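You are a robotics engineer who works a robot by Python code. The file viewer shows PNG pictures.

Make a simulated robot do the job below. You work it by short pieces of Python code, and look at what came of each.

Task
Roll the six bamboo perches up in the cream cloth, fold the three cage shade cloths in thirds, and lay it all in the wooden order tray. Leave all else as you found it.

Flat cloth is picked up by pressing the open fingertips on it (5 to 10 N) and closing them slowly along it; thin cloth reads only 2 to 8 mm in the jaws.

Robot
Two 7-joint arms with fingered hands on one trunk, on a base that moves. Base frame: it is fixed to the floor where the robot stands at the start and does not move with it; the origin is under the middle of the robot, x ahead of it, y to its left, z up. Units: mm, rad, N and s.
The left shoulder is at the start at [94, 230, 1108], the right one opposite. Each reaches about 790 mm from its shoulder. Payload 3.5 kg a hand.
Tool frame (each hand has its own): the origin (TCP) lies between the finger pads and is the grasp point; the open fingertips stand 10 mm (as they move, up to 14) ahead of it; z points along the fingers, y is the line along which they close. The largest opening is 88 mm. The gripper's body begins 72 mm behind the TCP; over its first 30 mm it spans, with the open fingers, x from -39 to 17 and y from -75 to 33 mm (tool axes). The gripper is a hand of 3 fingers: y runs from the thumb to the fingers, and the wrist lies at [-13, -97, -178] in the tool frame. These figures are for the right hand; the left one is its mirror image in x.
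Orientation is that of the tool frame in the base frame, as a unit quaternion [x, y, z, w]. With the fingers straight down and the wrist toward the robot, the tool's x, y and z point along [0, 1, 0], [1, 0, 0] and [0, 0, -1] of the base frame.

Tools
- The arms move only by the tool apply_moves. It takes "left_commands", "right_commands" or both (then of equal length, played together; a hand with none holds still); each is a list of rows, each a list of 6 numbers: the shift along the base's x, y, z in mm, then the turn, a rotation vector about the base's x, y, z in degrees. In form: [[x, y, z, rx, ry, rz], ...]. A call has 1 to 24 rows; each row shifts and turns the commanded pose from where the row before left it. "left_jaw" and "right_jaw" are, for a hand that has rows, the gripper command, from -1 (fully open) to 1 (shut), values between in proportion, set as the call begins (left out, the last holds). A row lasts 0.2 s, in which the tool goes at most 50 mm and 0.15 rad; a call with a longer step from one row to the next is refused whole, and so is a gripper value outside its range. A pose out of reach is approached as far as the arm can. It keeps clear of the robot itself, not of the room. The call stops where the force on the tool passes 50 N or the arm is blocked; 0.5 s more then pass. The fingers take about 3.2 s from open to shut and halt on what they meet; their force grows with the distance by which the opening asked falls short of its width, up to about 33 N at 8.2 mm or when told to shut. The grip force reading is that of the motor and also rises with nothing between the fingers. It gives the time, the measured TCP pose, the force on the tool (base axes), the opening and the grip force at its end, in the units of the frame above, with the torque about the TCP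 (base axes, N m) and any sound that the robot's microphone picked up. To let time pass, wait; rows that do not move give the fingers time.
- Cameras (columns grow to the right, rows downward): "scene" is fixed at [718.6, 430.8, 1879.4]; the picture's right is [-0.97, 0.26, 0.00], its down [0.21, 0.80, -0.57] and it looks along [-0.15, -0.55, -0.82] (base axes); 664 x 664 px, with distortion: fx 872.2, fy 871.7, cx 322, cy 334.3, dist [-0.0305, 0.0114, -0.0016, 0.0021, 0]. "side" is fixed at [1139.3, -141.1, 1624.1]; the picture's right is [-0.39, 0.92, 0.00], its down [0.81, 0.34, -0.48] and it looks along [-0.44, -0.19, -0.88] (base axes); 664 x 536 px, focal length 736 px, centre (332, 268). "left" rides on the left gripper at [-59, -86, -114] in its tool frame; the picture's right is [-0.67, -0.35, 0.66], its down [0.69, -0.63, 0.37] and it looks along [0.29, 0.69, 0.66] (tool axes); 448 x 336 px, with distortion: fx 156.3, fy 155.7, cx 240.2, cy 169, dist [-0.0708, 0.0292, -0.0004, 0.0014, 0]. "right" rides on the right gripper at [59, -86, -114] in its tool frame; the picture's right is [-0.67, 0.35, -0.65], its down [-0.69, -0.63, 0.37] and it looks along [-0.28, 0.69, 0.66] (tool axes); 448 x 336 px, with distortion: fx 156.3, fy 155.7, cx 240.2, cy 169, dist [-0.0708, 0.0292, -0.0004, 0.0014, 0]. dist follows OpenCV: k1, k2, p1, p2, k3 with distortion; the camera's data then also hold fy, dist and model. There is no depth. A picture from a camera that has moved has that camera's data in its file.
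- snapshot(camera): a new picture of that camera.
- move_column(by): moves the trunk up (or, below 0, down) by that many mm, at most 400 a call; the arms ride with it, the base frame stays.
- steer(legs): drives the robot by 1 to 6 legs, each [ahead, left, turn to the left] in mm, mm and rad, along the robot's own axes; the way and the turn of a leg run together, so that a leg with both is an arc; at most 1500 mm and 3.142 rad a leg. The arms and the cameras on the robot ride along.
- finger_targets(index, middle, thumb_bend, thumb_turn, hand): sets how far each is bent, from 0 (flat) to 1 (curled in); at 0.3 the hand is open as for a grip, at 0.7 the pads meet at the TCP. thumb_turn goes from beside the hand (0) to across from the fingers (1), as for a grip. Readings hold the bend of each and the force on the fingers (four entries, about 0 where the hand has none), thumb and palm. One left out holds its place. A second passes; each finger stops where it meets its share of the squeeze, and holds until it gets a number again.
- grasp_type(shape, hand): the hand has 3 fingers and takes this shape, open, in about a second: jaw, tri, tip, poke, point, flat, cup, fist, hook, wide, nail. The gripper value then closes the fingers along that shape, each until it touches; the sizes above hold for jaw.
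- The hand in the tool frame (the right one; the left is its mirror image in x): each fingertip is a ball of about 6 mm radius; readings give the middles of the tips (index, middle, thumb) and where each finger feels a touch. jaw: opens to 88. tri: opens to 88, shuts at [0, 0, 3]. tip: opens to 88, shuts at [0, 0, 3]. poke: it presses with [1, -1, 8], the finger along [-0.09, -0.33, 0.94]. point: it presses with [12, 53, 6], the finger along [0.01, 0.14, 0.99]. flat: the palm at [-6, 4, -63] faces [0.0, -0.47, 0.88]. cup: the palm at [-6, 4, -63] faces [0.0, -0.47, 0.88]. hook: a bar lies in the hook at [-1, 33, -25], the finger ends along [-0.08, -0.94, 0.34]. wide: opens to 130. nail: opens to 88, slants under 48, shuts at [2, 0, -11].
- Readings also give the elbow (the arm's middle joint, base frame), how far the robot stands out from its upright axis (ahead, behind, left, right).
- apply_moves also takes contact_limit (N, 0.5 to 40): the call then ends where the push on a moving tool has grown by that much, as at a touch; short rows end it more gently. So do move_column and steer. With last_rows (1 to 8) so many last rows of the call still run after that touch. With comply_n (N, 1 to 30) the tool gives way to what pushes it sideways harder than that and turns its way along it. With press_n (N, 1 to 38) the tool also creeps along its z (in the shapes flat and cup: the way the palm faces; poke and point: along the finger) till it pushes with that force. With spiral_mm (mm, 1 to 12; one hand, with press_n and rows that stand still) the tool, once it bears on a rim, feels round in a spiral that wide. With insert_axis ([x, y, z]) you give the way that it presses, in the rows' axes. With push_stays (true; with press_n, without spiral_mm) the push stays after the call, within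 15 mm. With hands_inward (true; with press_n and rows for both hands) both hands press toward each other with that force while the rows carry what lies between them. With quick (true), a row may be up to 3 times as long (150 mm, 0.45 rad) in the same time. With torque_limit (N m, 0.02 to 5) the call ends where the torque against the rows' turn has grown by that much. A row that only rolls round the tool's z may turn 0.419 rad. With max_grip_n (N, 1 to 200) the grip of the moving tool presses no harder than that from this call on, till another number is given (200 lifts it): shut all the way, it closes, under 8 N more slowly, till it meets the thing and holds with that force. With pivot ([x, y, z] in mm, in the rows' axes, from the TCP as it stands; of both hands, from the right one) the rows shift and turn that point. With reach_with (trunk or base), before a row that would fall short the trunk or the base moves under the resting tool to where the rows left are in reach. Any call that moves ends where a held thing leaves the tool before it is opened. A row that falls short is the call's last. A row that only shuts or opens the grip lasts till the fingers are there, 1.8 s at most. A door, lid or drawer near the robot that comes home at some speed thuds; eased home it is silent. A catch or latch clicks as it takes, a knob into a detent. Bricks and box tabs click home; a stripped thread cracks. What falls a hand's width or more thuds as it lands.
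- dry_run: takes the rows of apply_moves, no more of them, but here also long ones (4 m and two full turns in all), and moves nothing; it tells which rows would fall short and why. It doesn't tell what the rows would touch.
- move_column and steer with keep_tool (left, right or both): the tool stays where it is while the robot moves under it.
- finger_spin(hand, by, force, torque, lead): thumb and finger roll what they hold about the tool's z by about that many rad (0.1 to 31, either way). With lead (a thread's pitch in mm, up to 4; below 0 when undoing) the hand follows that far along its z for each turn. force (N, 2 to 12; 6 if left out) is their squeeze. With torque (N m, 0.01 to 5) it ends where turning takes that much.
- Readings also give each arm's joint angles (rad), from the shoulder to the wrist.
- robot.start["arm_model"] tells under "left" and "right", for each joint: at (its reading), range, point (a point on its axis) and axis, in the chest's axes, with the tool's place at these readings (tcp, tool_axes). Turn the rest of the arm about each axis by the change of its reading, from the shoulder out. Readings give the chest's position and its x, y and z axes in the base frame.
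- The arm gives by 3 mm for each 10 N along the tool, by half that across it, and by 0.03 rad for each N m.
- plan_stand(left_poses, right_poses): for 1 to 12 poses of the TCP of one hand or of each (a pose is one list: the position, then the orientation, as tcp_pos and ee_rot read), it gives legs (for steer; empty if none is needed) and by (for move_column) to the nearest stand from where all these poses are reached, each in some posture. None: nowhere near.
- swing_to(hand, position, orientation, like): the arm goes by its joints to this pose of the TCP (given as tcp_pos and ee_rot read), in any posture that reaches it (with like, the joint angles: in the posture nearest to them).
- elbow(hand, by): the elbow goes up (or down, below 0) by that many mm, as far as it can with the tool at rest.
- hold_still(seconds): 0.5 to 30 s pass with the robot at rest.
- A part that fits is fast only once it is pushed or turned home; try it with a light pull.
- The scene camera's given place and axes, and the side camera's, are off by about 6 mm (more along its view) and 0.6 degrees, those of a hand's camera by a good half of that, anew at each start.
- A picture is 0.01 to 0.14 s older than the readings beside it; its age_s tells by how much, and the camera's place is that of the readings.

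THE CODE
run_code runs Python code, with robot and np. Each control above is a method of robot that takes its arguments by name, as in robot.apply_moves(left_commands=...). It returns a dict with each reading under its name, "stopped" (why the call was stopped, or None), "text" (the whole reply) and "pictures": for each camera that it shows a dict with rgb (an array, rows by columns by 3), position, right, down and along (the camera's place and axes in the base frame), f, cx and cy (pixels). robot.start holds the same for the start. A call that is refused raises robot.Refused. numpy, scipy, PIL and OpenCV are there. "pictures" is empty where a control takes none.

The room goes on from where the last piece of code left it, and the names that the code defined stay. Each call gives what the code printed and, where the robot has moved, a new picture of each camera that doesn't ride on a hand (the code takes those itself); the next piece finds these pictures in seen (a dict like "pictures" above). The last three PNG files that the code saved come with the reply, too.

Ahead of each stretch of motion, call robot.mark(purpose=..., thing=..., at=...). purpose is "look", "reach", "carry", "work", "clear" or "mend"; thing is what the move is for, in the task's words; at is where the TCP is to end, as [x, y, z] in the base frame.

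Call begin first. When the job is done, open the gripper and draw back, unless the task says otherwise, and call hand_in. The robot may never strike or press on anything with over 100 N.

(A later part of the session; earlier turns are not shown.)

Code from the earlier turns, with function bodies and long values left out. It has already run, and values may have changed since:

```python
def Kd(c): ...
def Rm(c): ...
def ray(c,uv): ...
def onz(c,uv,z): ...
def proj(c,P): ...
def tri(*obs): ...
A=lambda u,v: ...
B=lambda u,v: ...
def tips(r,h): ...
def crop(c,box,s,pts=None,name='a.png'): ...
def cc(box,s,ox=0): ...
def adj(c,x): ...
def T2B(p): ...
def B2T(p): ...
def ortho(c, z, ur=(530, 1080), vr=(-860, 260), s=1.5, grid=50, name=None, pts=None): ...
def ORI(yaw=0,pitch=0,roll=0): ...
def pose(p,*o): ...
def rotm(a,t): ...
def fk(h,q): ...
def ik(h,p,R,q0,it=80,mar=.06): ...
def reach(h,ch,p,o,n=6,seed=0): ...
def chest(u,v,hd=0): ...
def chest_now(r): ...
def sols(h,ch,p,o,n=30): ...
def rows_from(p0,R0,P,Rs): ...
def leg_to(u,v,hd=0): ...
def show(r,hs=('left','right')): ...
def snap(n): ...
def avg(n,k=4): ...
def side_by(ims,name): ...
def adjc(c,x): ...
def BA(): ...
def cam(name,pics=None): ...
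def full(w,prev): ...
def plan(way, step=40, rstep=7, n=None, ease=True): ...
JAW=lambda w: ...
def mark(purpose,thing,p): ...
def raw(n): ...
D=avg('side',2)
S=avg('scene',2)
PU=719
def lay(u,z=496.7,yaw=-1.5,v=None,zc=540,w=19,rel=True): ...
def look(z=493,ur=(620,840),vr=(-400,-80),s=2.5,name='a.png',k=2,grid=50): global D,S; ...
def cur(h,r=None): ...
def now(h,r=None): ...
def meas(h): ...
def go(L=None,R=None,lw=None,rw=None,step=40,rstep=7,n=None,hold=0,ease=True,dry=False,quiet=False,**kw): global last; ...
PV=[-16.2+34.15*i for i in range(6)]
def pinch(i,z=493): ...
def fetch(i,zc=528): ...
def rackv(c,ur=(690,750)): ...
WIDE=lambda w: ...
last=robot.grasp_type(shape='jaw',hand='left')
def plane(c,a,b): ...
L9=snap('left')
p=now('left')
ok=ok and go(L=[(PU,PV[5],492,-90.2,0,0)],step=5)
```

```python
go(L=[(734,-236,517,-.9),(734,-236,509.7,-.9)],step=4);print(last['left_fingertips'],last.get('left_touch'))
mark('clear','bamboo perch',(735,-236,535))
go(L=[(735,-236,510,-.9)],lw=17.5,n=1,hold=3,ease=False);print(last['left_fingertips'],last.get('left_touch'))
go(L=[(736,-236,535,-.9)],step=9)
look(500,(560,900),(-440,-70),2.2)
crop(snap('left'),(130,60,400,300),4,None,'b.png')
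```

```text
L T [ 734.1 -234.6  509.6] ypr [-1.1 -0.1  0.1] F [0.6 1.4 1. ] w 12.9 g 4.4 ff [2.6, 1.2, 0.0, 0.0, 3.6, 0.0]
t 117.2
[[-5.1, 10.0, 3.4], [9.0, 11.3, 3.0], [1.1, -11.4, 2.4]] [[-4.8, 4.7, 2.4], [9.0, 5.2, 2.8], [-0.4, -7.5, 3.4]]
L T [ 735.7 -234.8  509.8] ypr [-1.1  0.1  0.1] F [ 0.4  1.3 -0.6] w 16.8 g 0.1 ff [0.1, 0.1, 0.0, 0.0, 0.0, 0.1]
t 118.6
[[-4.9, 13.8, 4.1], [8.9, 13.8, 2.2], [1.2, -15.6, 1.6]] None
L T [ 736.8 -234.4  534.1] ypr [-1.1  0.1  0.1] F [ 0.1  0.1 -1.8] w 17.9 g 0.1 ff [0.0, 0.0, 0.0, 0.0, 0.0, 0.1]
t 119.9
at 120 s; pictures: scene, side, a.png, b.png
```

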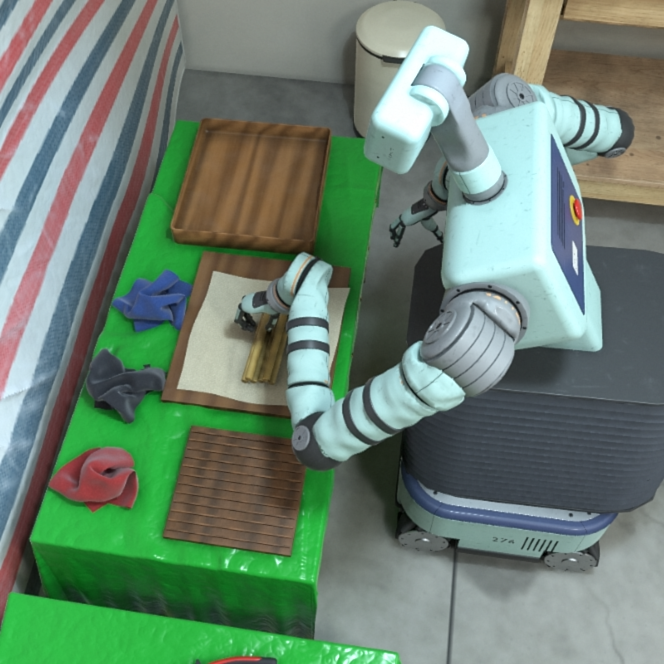

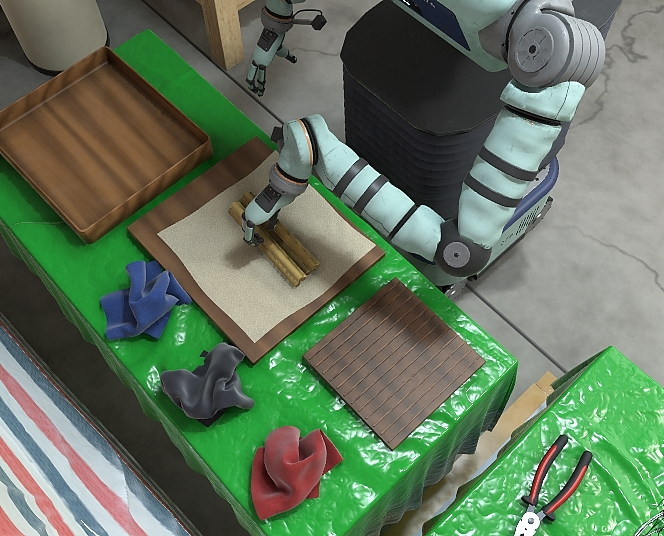

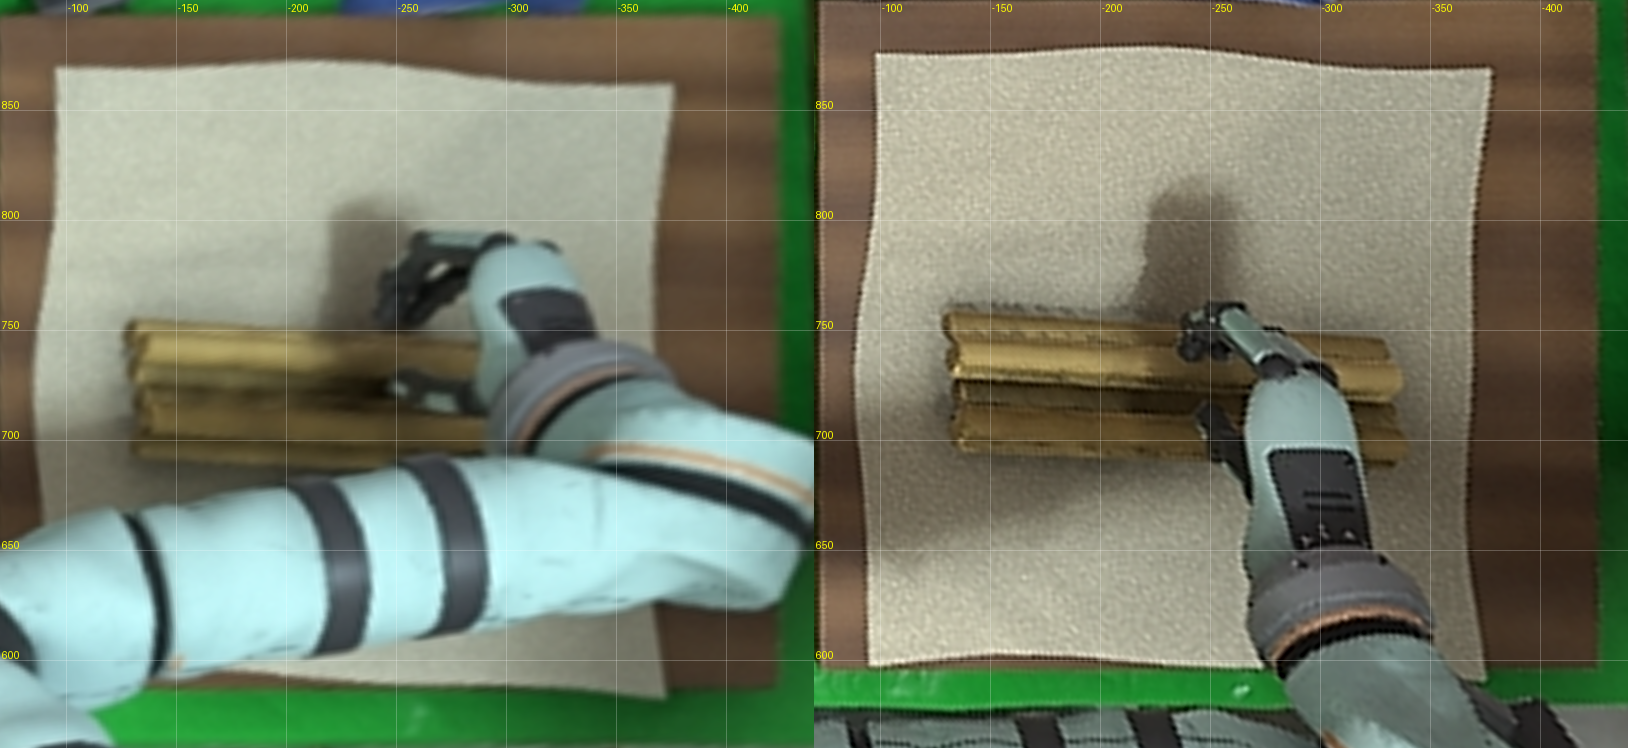

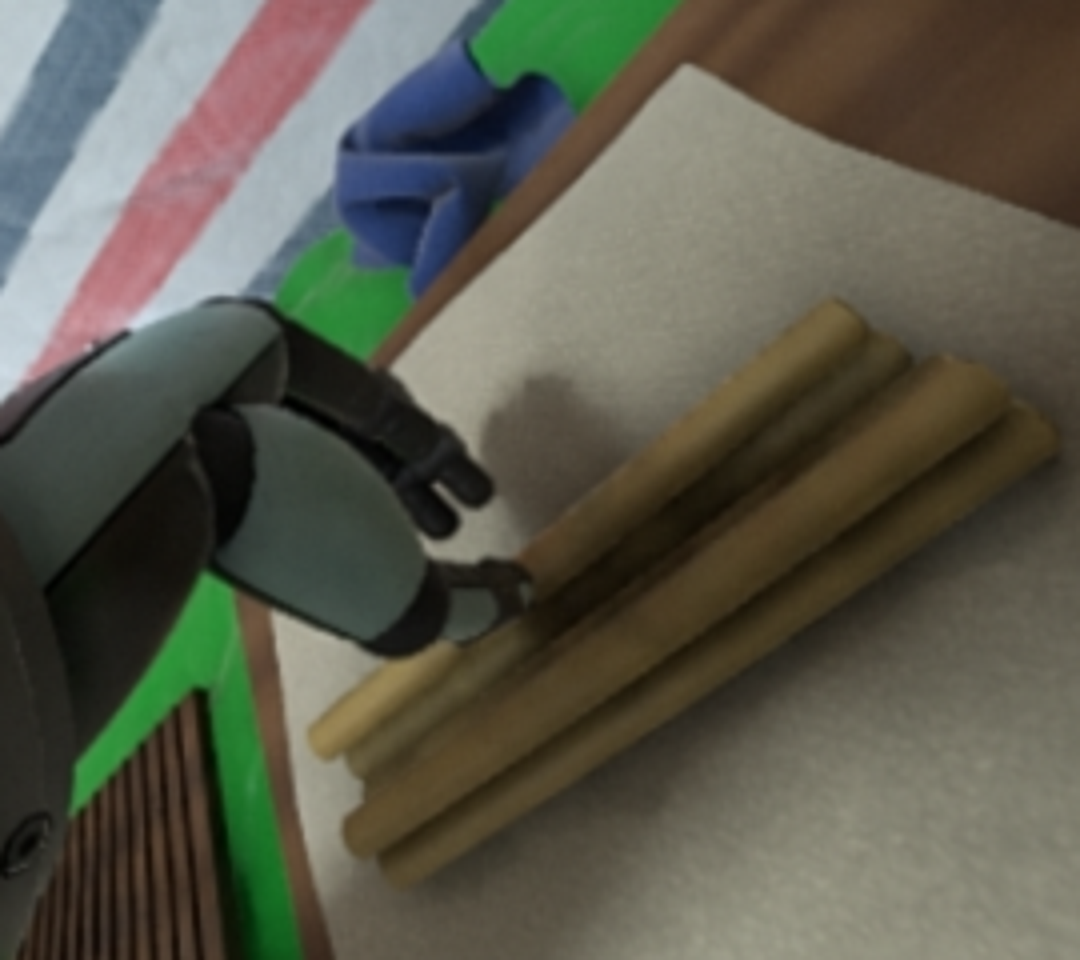

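```python
Lw=[(725,-225,545,-1),(690,-190,545,-2),(640,-155,530,-2),(620,-146,510,-2,0,0)]
Rw=[(535,-533,515,0,-8,0),(590,-490,545,0,-14),(612,-380,535,-1,-4),(616,-328,510,-2,0,0)]
go(L=Lw,R=Rw,dry=True)
Lw2=Lw[:-1]+[(620,-146,494,-2,0,0)];Rw2=Rw[:-1]+[(616,-328,494,-2,0,0)]
go(L=Lw2+[(640,-146,530,-2,10),(690,-146,550,-2,30),(735,-146,520,-2,50)],R=Rw2+[(636,-328,530,-2,10),(686,-328,550,-2,30),(730,-328,520,-2,50)],dry=True,n=24)
```

```text
11 right hand would fall short: row 4, 5, 6, 7, 8 (row 4: joint 4 at its end (1 is at the shoulder); short by 22.0 mm and 0.052 rad; another posture of the arm reaches the last pose; with reach_with the robot looks for a place from which the rows are in reach)
left fingertips at the last pose, as now bent (base frame): [[521.0, -392.0, 506.0], [527.0, -379.0, 507.0], [496.0, -374.0, 508.0]]
right fingertips at the last pose, as now bent (base frame): [[480.0, -564.0, 508.0], [475.0, -577.0, 507.0], [388.0, -526.0, 509.0]]
24 right hand would fall short: row 5, 6, 7, 8, 9, 10, 16 (row 5: joint 4 at its end (1 is at the shoulder); short by 13.0 mm and 0.035 rad; another posture of the arm reaches the last pose; with reach_with the robot looks for a place from which the rows are in reach)
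left fingertips at the last pose, as now bent (base frame): [[619.0, -434.0, 506.0], [626.0, -422.0, 507.0], [605.0, -422.0, 531.0]]
right fingertips at the last pose, as now bent (base frame): [[567.0, -601.0, 482.0], [561.0, -614.0, 480.0], [508.0, -579.0, 558.0]]
at 120 s; pictures: scene, side
```

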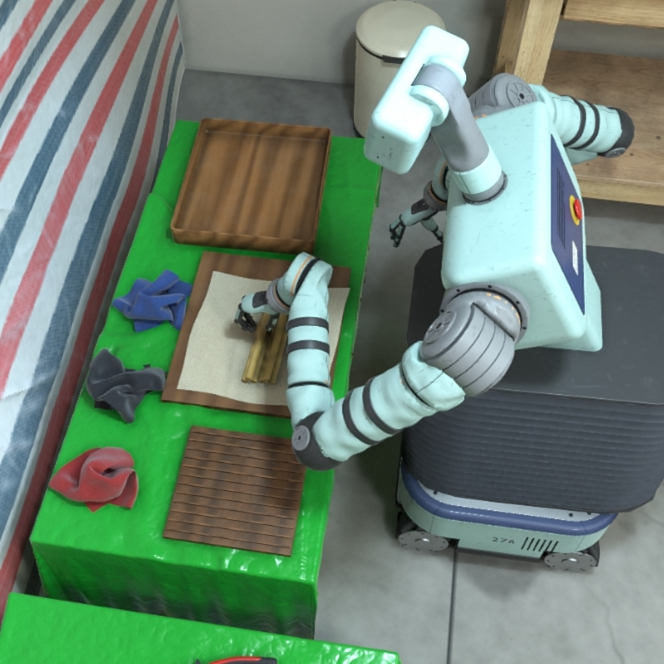

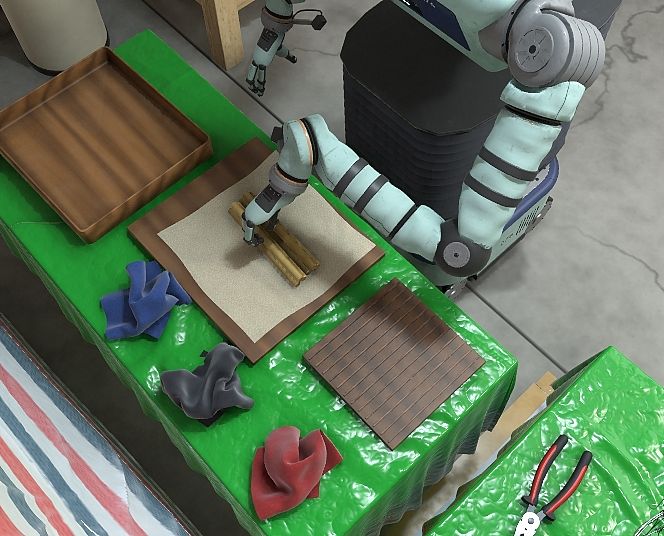

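```python
def sw(h,w):
    c,Rc=chest_now(last);sh=c+Rc@fk(h,last[h+'_joint angles'])[3][1]
    wr=T2B(w[:3])+ORI(*w[3:6]).apply([13 if h=='left' else -13,-97,-178]);return B2T(wr).round(),round(np.linalg.norm(wr-sh))
print(sw('right',now('right')))
Rw=[(545,-540,505,0,-6,0),(640,-480,530,0,-8,0),(640,-385,530,-1,-3,0),(616,-328,510,-2,0,0)]
for w in Rw+[(616,-328,494,-2,0,0),(636,-328,530,-2,10,0),(686,-328,550,-2,30,0),(730,-328,520,-2,50,0)]:print(w,sw('right',w))
go(L=Lw,R=Rw,dry=True)
```

```text
(array([ 400., -546.,  672.]), 240)
(545, -540, 505, 0, -6, 0) (array([ 430., -553.,  672.]), 251)
(640, -480, 530, 0, -8, 0) (array([ 519., -493.,  693.]), 264)
(640, -385, 530, -1, -3, 0) (array([ 534., -396.,  703.]), 275)
(616, -328, 510, -2, 0, 0) (array([ 519., -338.,  688.]), 297)
(616, -328, 494, -2, 0, 0) (array([ 519., -338.,  672.]), 309)
(636, -328, 530, -2, 10, 0) (array([ 571., -339.,  722.]), 309)
(686, -328, 550, -2, 30, 0) (array([ 691., -341.,  753.]), 389)
(730, -328, 520, -2, 50, 0) (array([ 804., -344.,  709.]), 504)
11 every row is in reach
left fingertips at the last pose, as now bent (base frame): [[521.0, -392.0, 506.0], [527.0, -379.0, 507.0], [496.0, -374.0, 508.0]]
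right fingertips at the last pose, as now bent (base frame): [[480.0, -564.0, 509.0], [475.0, -577.0, 508.0], [389.0, -526.0, 509.0]]
at 120 s; pictures: scene, side
```

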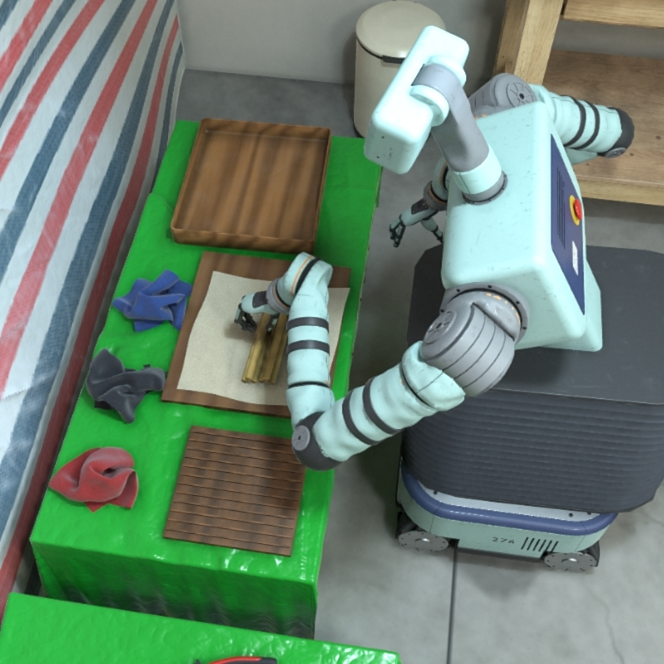

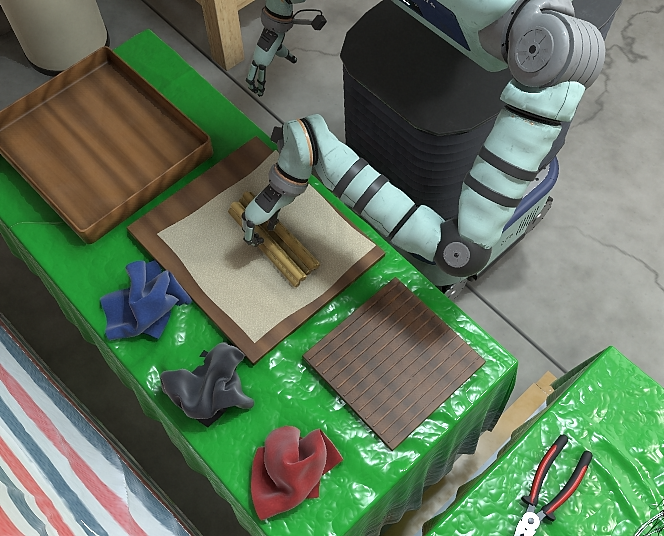

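```python
Rw=[(545,-540,507,0,-6,0),(636,-480,541,0,-9,0),(640,-385,535,-1,-3,0),(617,-328,508,-2,0,0)]
Lw=[(725,-225,545,-1),(690,-190,545,-2),(640,-155,530,-2),(620,-146,508,-2,0,0)]
print([sw('right',w)[1] for w in Rw])
mark('reach','cream cloth',(620,-146,494))
go(L=Lw,R=Rw,lw=30,rw=30,step=32)
print(last['left_fingertips'],last['right_fingertips'])
def hands(name='b.png',box=(0,0,448,336),s=2,pts=None):
    global LC,RC
    LC=snap('left');RC=snap('right')
    side_by([crop(c,b,s,None if pts is None else proj(c,T2B(pts)),None) for c,b in((LC,box),(RC,(480-box[2] if box[0] else 0,box[1],480-box[0] if box[0] else 448,box[3])))],name)
look(486,(560,900),(-440,-70),2.2);hands(box=(140,40,448,336),s=2.8)
```

```text
[249, 252, 271, 299]
L T [ 620.9 -144.8  507.7] ypr [-1.7  0.1  0.1] F [-0.3  1.1 -0.5] w 30.2 g 0.1 ff [0.1, 0.0, 0.1, 0.0, 0.1, 0.1]
R T [ 616.9 -327.6  507.9] ypr [-1.8 -0.1 -0.1] F [ 1.  -1.6 -0.5] w 30.8 g 0.1 ff [0.0, 0.0, 0.1, 0.0, 0.1, 0.0]
t 123.7
[[-5.8, 20.3, 3.8], [8.7, 21.4, 2.8], [1.0, -20.5, 1.7]] [[5.5, 21.1, 3.4], [-8.7, 21.4, 2.9], [-0.1, -21.4, 2.9]]
at 124 s; pictures: scene, side, a.png, b.png
```

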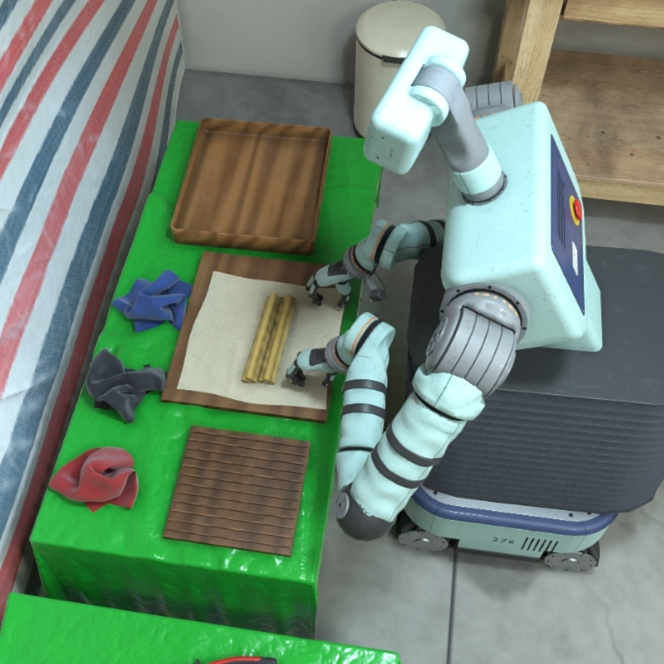

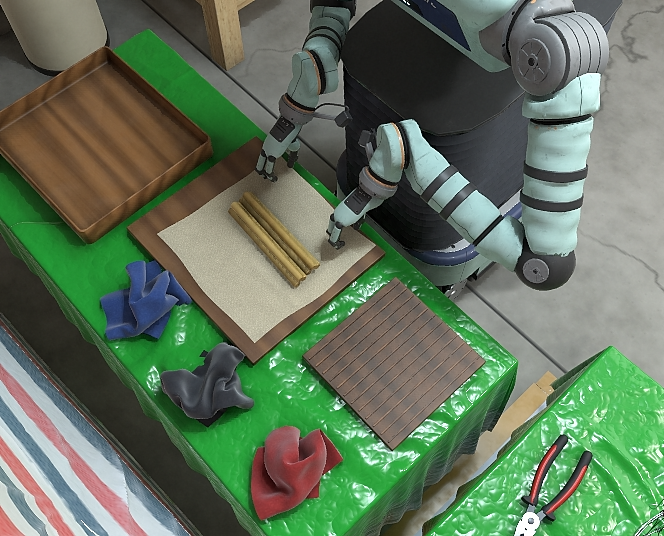

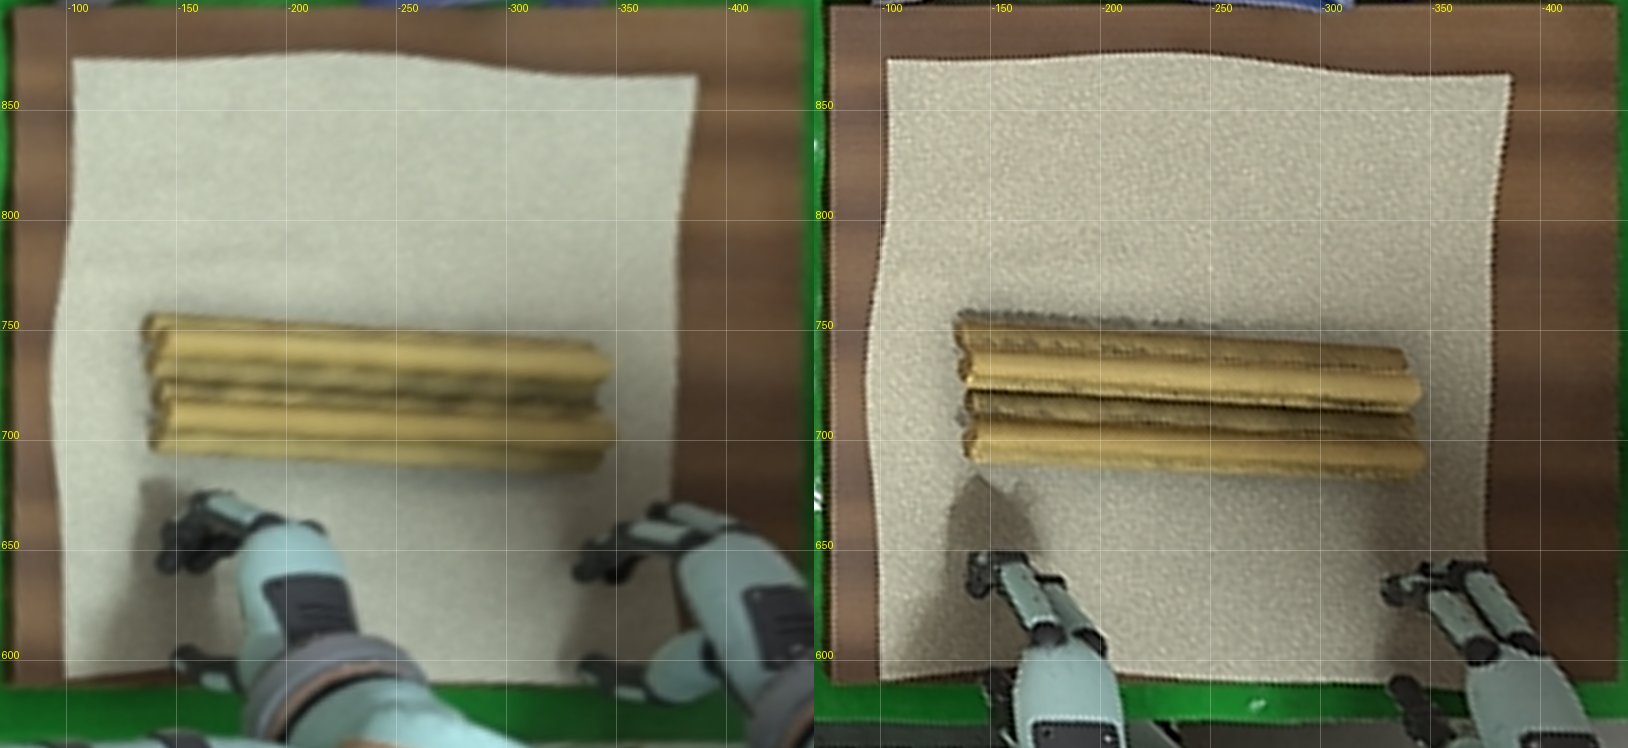

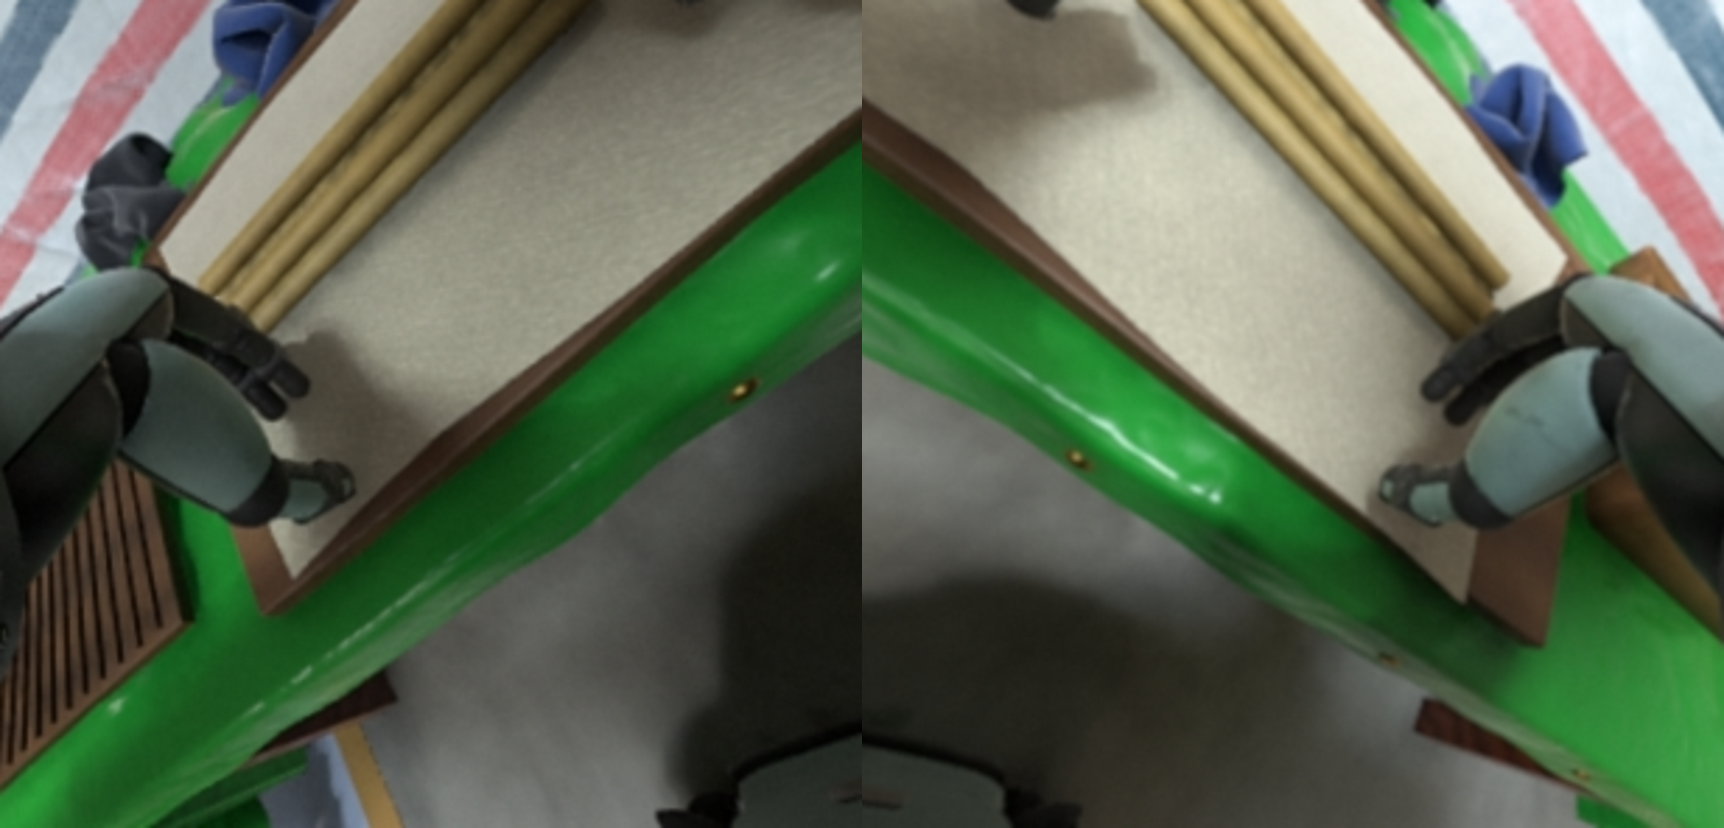

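```python
go(L=[(623,-146,496,-2,-2,0)],R=[(617,-328,496,-2,-.5,0)],step=6)
go(L=[(None,)],R=[(None,)],n=1,hold=5,ease=False,press_n=7)
def tp():
    for h in('left','right'):print(h[0],last[h+'_fingertips'],last.get(h+'_touch'),last.get(h+'_mean force'))
tp()
```

```text
L T [ 623.1 -144.9  496. ] ypr [-2.1 -2.  -0. ] F [ 0.5 -0.7  0. ] w 30.2 g 0.0 ff [0.0, 0.1, 0.0, 0.1, 0.0, 0.1]
R T [ 616.7 -327.7  496.3] ypr [-1.8 -0.6  0.1] F [ 0.5 -0.6  0.6] w 30.8 g 0.1 ff [0.0, 0.0, 0.0, 0.1, 0.0, 0.0]
t 124.8
L T [ 623.7 -145.6  495.2] ypr [-2.1 -1.7 -0. ] F [-0.4  1.1  8.6] w 29.1 g 0.0 ff [0.0, 0.0, 0.0, 0.0, 2.1, 0.1]
R T [ 617.2 -327.2  494.3] ypr [-1.8 -0.5  0.1] F [ 1.7 -0.7  7.4] w 30.8 g 0.2 ff [0.0, 0.0, 0.0, 0.0, 0.2, 0.1]
t 126.5
l [[-5.8, 20.3, 3.8], [8.7, 21.4, 2.8], [-0.3, -22.1, 3.5]] [None, None, [-3.3, -25.9, 10.4]] [0.0, 0.26, 7.03]
r [[5.5, 21.1, 3.4], [-8.7, 21.4, 2.9], [-0.1, -21.4, 2.9]] None [0.94, 0.15, 6.59]
at 126 s; pictures: scene, side
```

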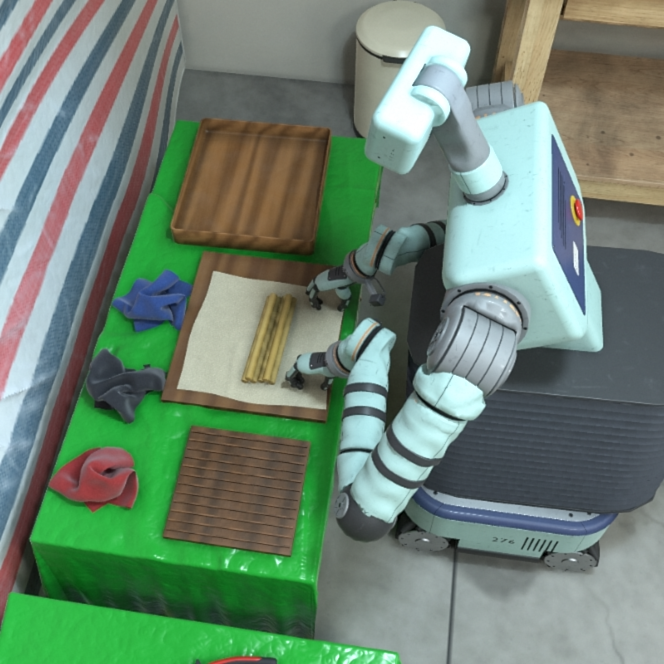

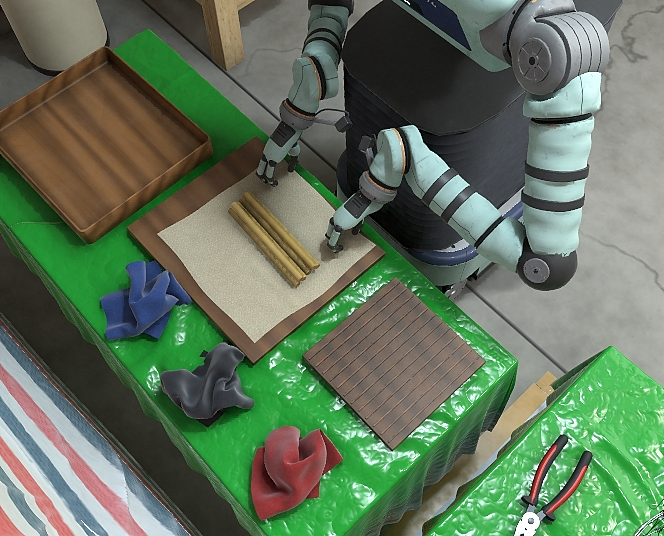

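```python
def rel(h,*d):
    d=np.r_[d,np.zeros(6-len(d))];return tuple(now(h)+d)
mark('work','cream cloth',(637,-146,495))
go(L=[rel('left',14,-.5)],R=[rel('right',14,-.5)],lw=0,rw=0,n=6,hold=3,ease=False,press_n=7,max_grip_n=20);tp()
look(486,(560,900),(-440,-70),2.2);hands(box=(140,40,448,336),s=2.8)
```

```text
L T [ 637.8 -146.7  495.5] ypr [-2.1 -2.  -0. ] F [-0.7 -2.5  4.9] w 0.0 g 19.9 ff [0.0, 0.0, 0.1, 0.0, 0.3, 0.0]
R T [ 630.9 -327.8  495. ] ypr [-1.8 -0.6  0.1] F [1.6 1.5 5.8] w 0.0 g 20.0 ff [0.1, 0.0, 0.0, 0.0, 1.1, 0.1]
t 128.8
l [[-4.3, 0.2, 2.8], [8.2, -0.5, 3.0], [0.3, -8.5, 2.6]] None [-1.64, -0.37, 6.84]
r [[4.2, 2.8, 4.5], [-9.3, -0.1, 3.2], [1.1, -5.2, 3.4]] [None, None, [2.8, -9.4, 11.0]] [1.57, 0.2, 7.43]
at 130 s; pictures: scene, side, a.png, b.png
```

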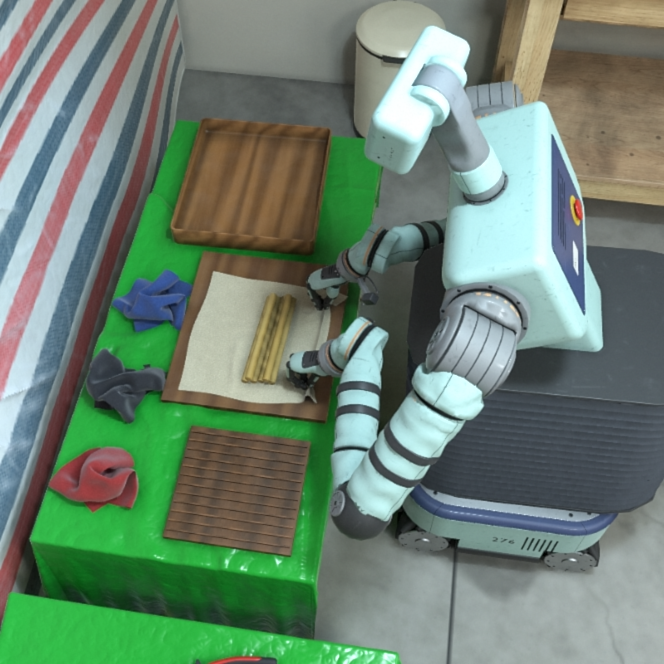

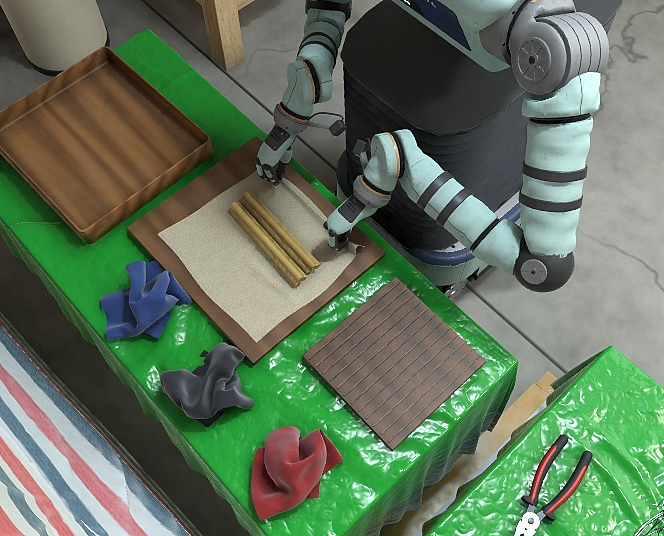

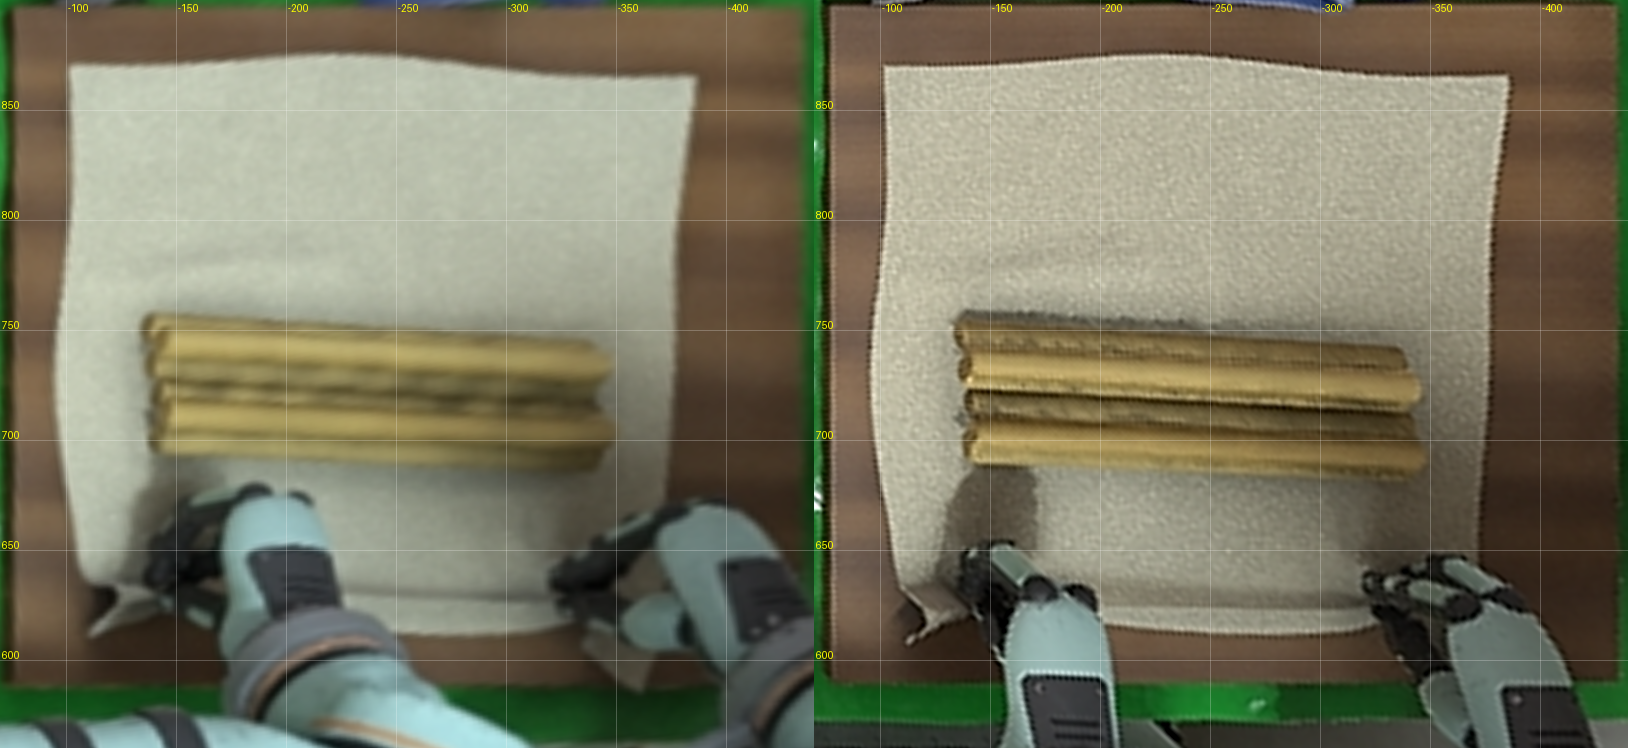

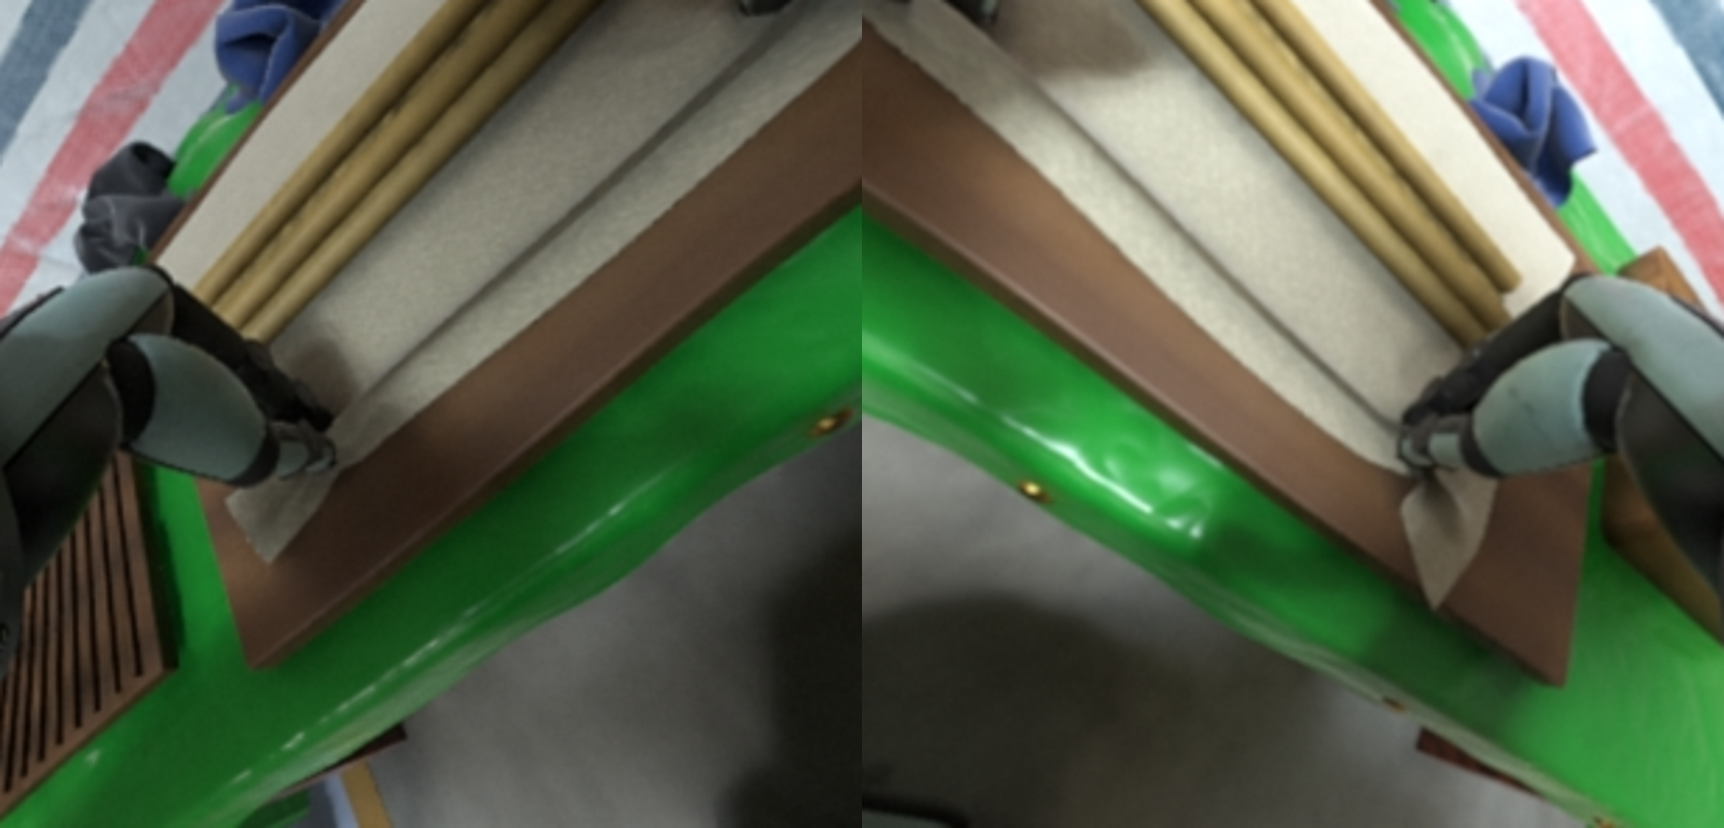

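```python
def invol(u0,L,phi,r=7.7):
    f=np.radians(phi);C=np.array([u0,492.6]);rem=L-r*f
    if phi>120:C=C+[7,12.1];rem-=14
    return C+r*np.array([-np.sin(f),-np.cos(f)])+rem*np.array([-np.cos(f),np.sin(f)])
def tcp_for(p,o,tool):
    return np.array(p)-B2T(ORI(*o).apply(tool))
def flap(h,u0,v0,v1,L,phis,pit,slack):
    out=[]
    for i,(f,pc,sl) in enumerate(zip(phis,pit,slack)):
        u,z=invol(u0,L-sl,f);o=(-2.5,pc,0);v=v0+(v1-v0)*(i+1)/len(phis)
        out.append((*tcp_for((u,v,z),o,(0,-3,8)),*o))
    return out
phis=[25,50,75,100];pit=[0,5,14,25];sl=[2,3,4,4]
Lw=flap('left',703,-146.7,-149,68,phis,pit,sl);Rw=flap('right',693,-327.8,-330,64,phis,pit,sl)
print(np.array(Lw),np.array(Rw))
mark('work','cream cloth',(735,-150,528))
go(L=Lw,R=Rw,step=12,rstep=5)
look(500,(560,900),(-440,-70),2.2);hands(box=(140,40,448,336),s=2.8)
```

```text
[[ 646.  -147.4  520.1   -2.5    0.     0. ]
 [ 663.3 -148.   540.    -2.5    5.     0. ]
 [ 686.4 -148.6  549.7   -2.5   14.     0. ]
 [ 710.3 -149.3  549.7   -2.5   25.     0. ]] [[ 639.6 -328.5  518.4   -2.5    0.     0. ]
 [ 655.9 -329.1  536.9   -2.5    5.     0. ]
 [ 677.5 -329.7  545.9   -2.5   14.     0. ]
 [ 699.6 -330.3  545.8   -2.5   25.     0. ]]
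L T [ 709.8 -148.7  547.4] ypr [-2.3 24.9  0.2] F [-0.2 -0.6 -1.1] w 0.0 g 19.9 ff [0.0, 0.0, 0.0, 0.0, 0.0, 0.0]
R T [ 699.9 -330.3  544.1] ypr [-2.7 25.   0. ] F [ 0.1  1.2 -0.6] w 0.0 g 20.1 ff [0.0, 0.0, 0.1, 0.0, 0.0, 0.0]
t 132.0
at 133 s; pictures: scene, side, a.png, b.png
```

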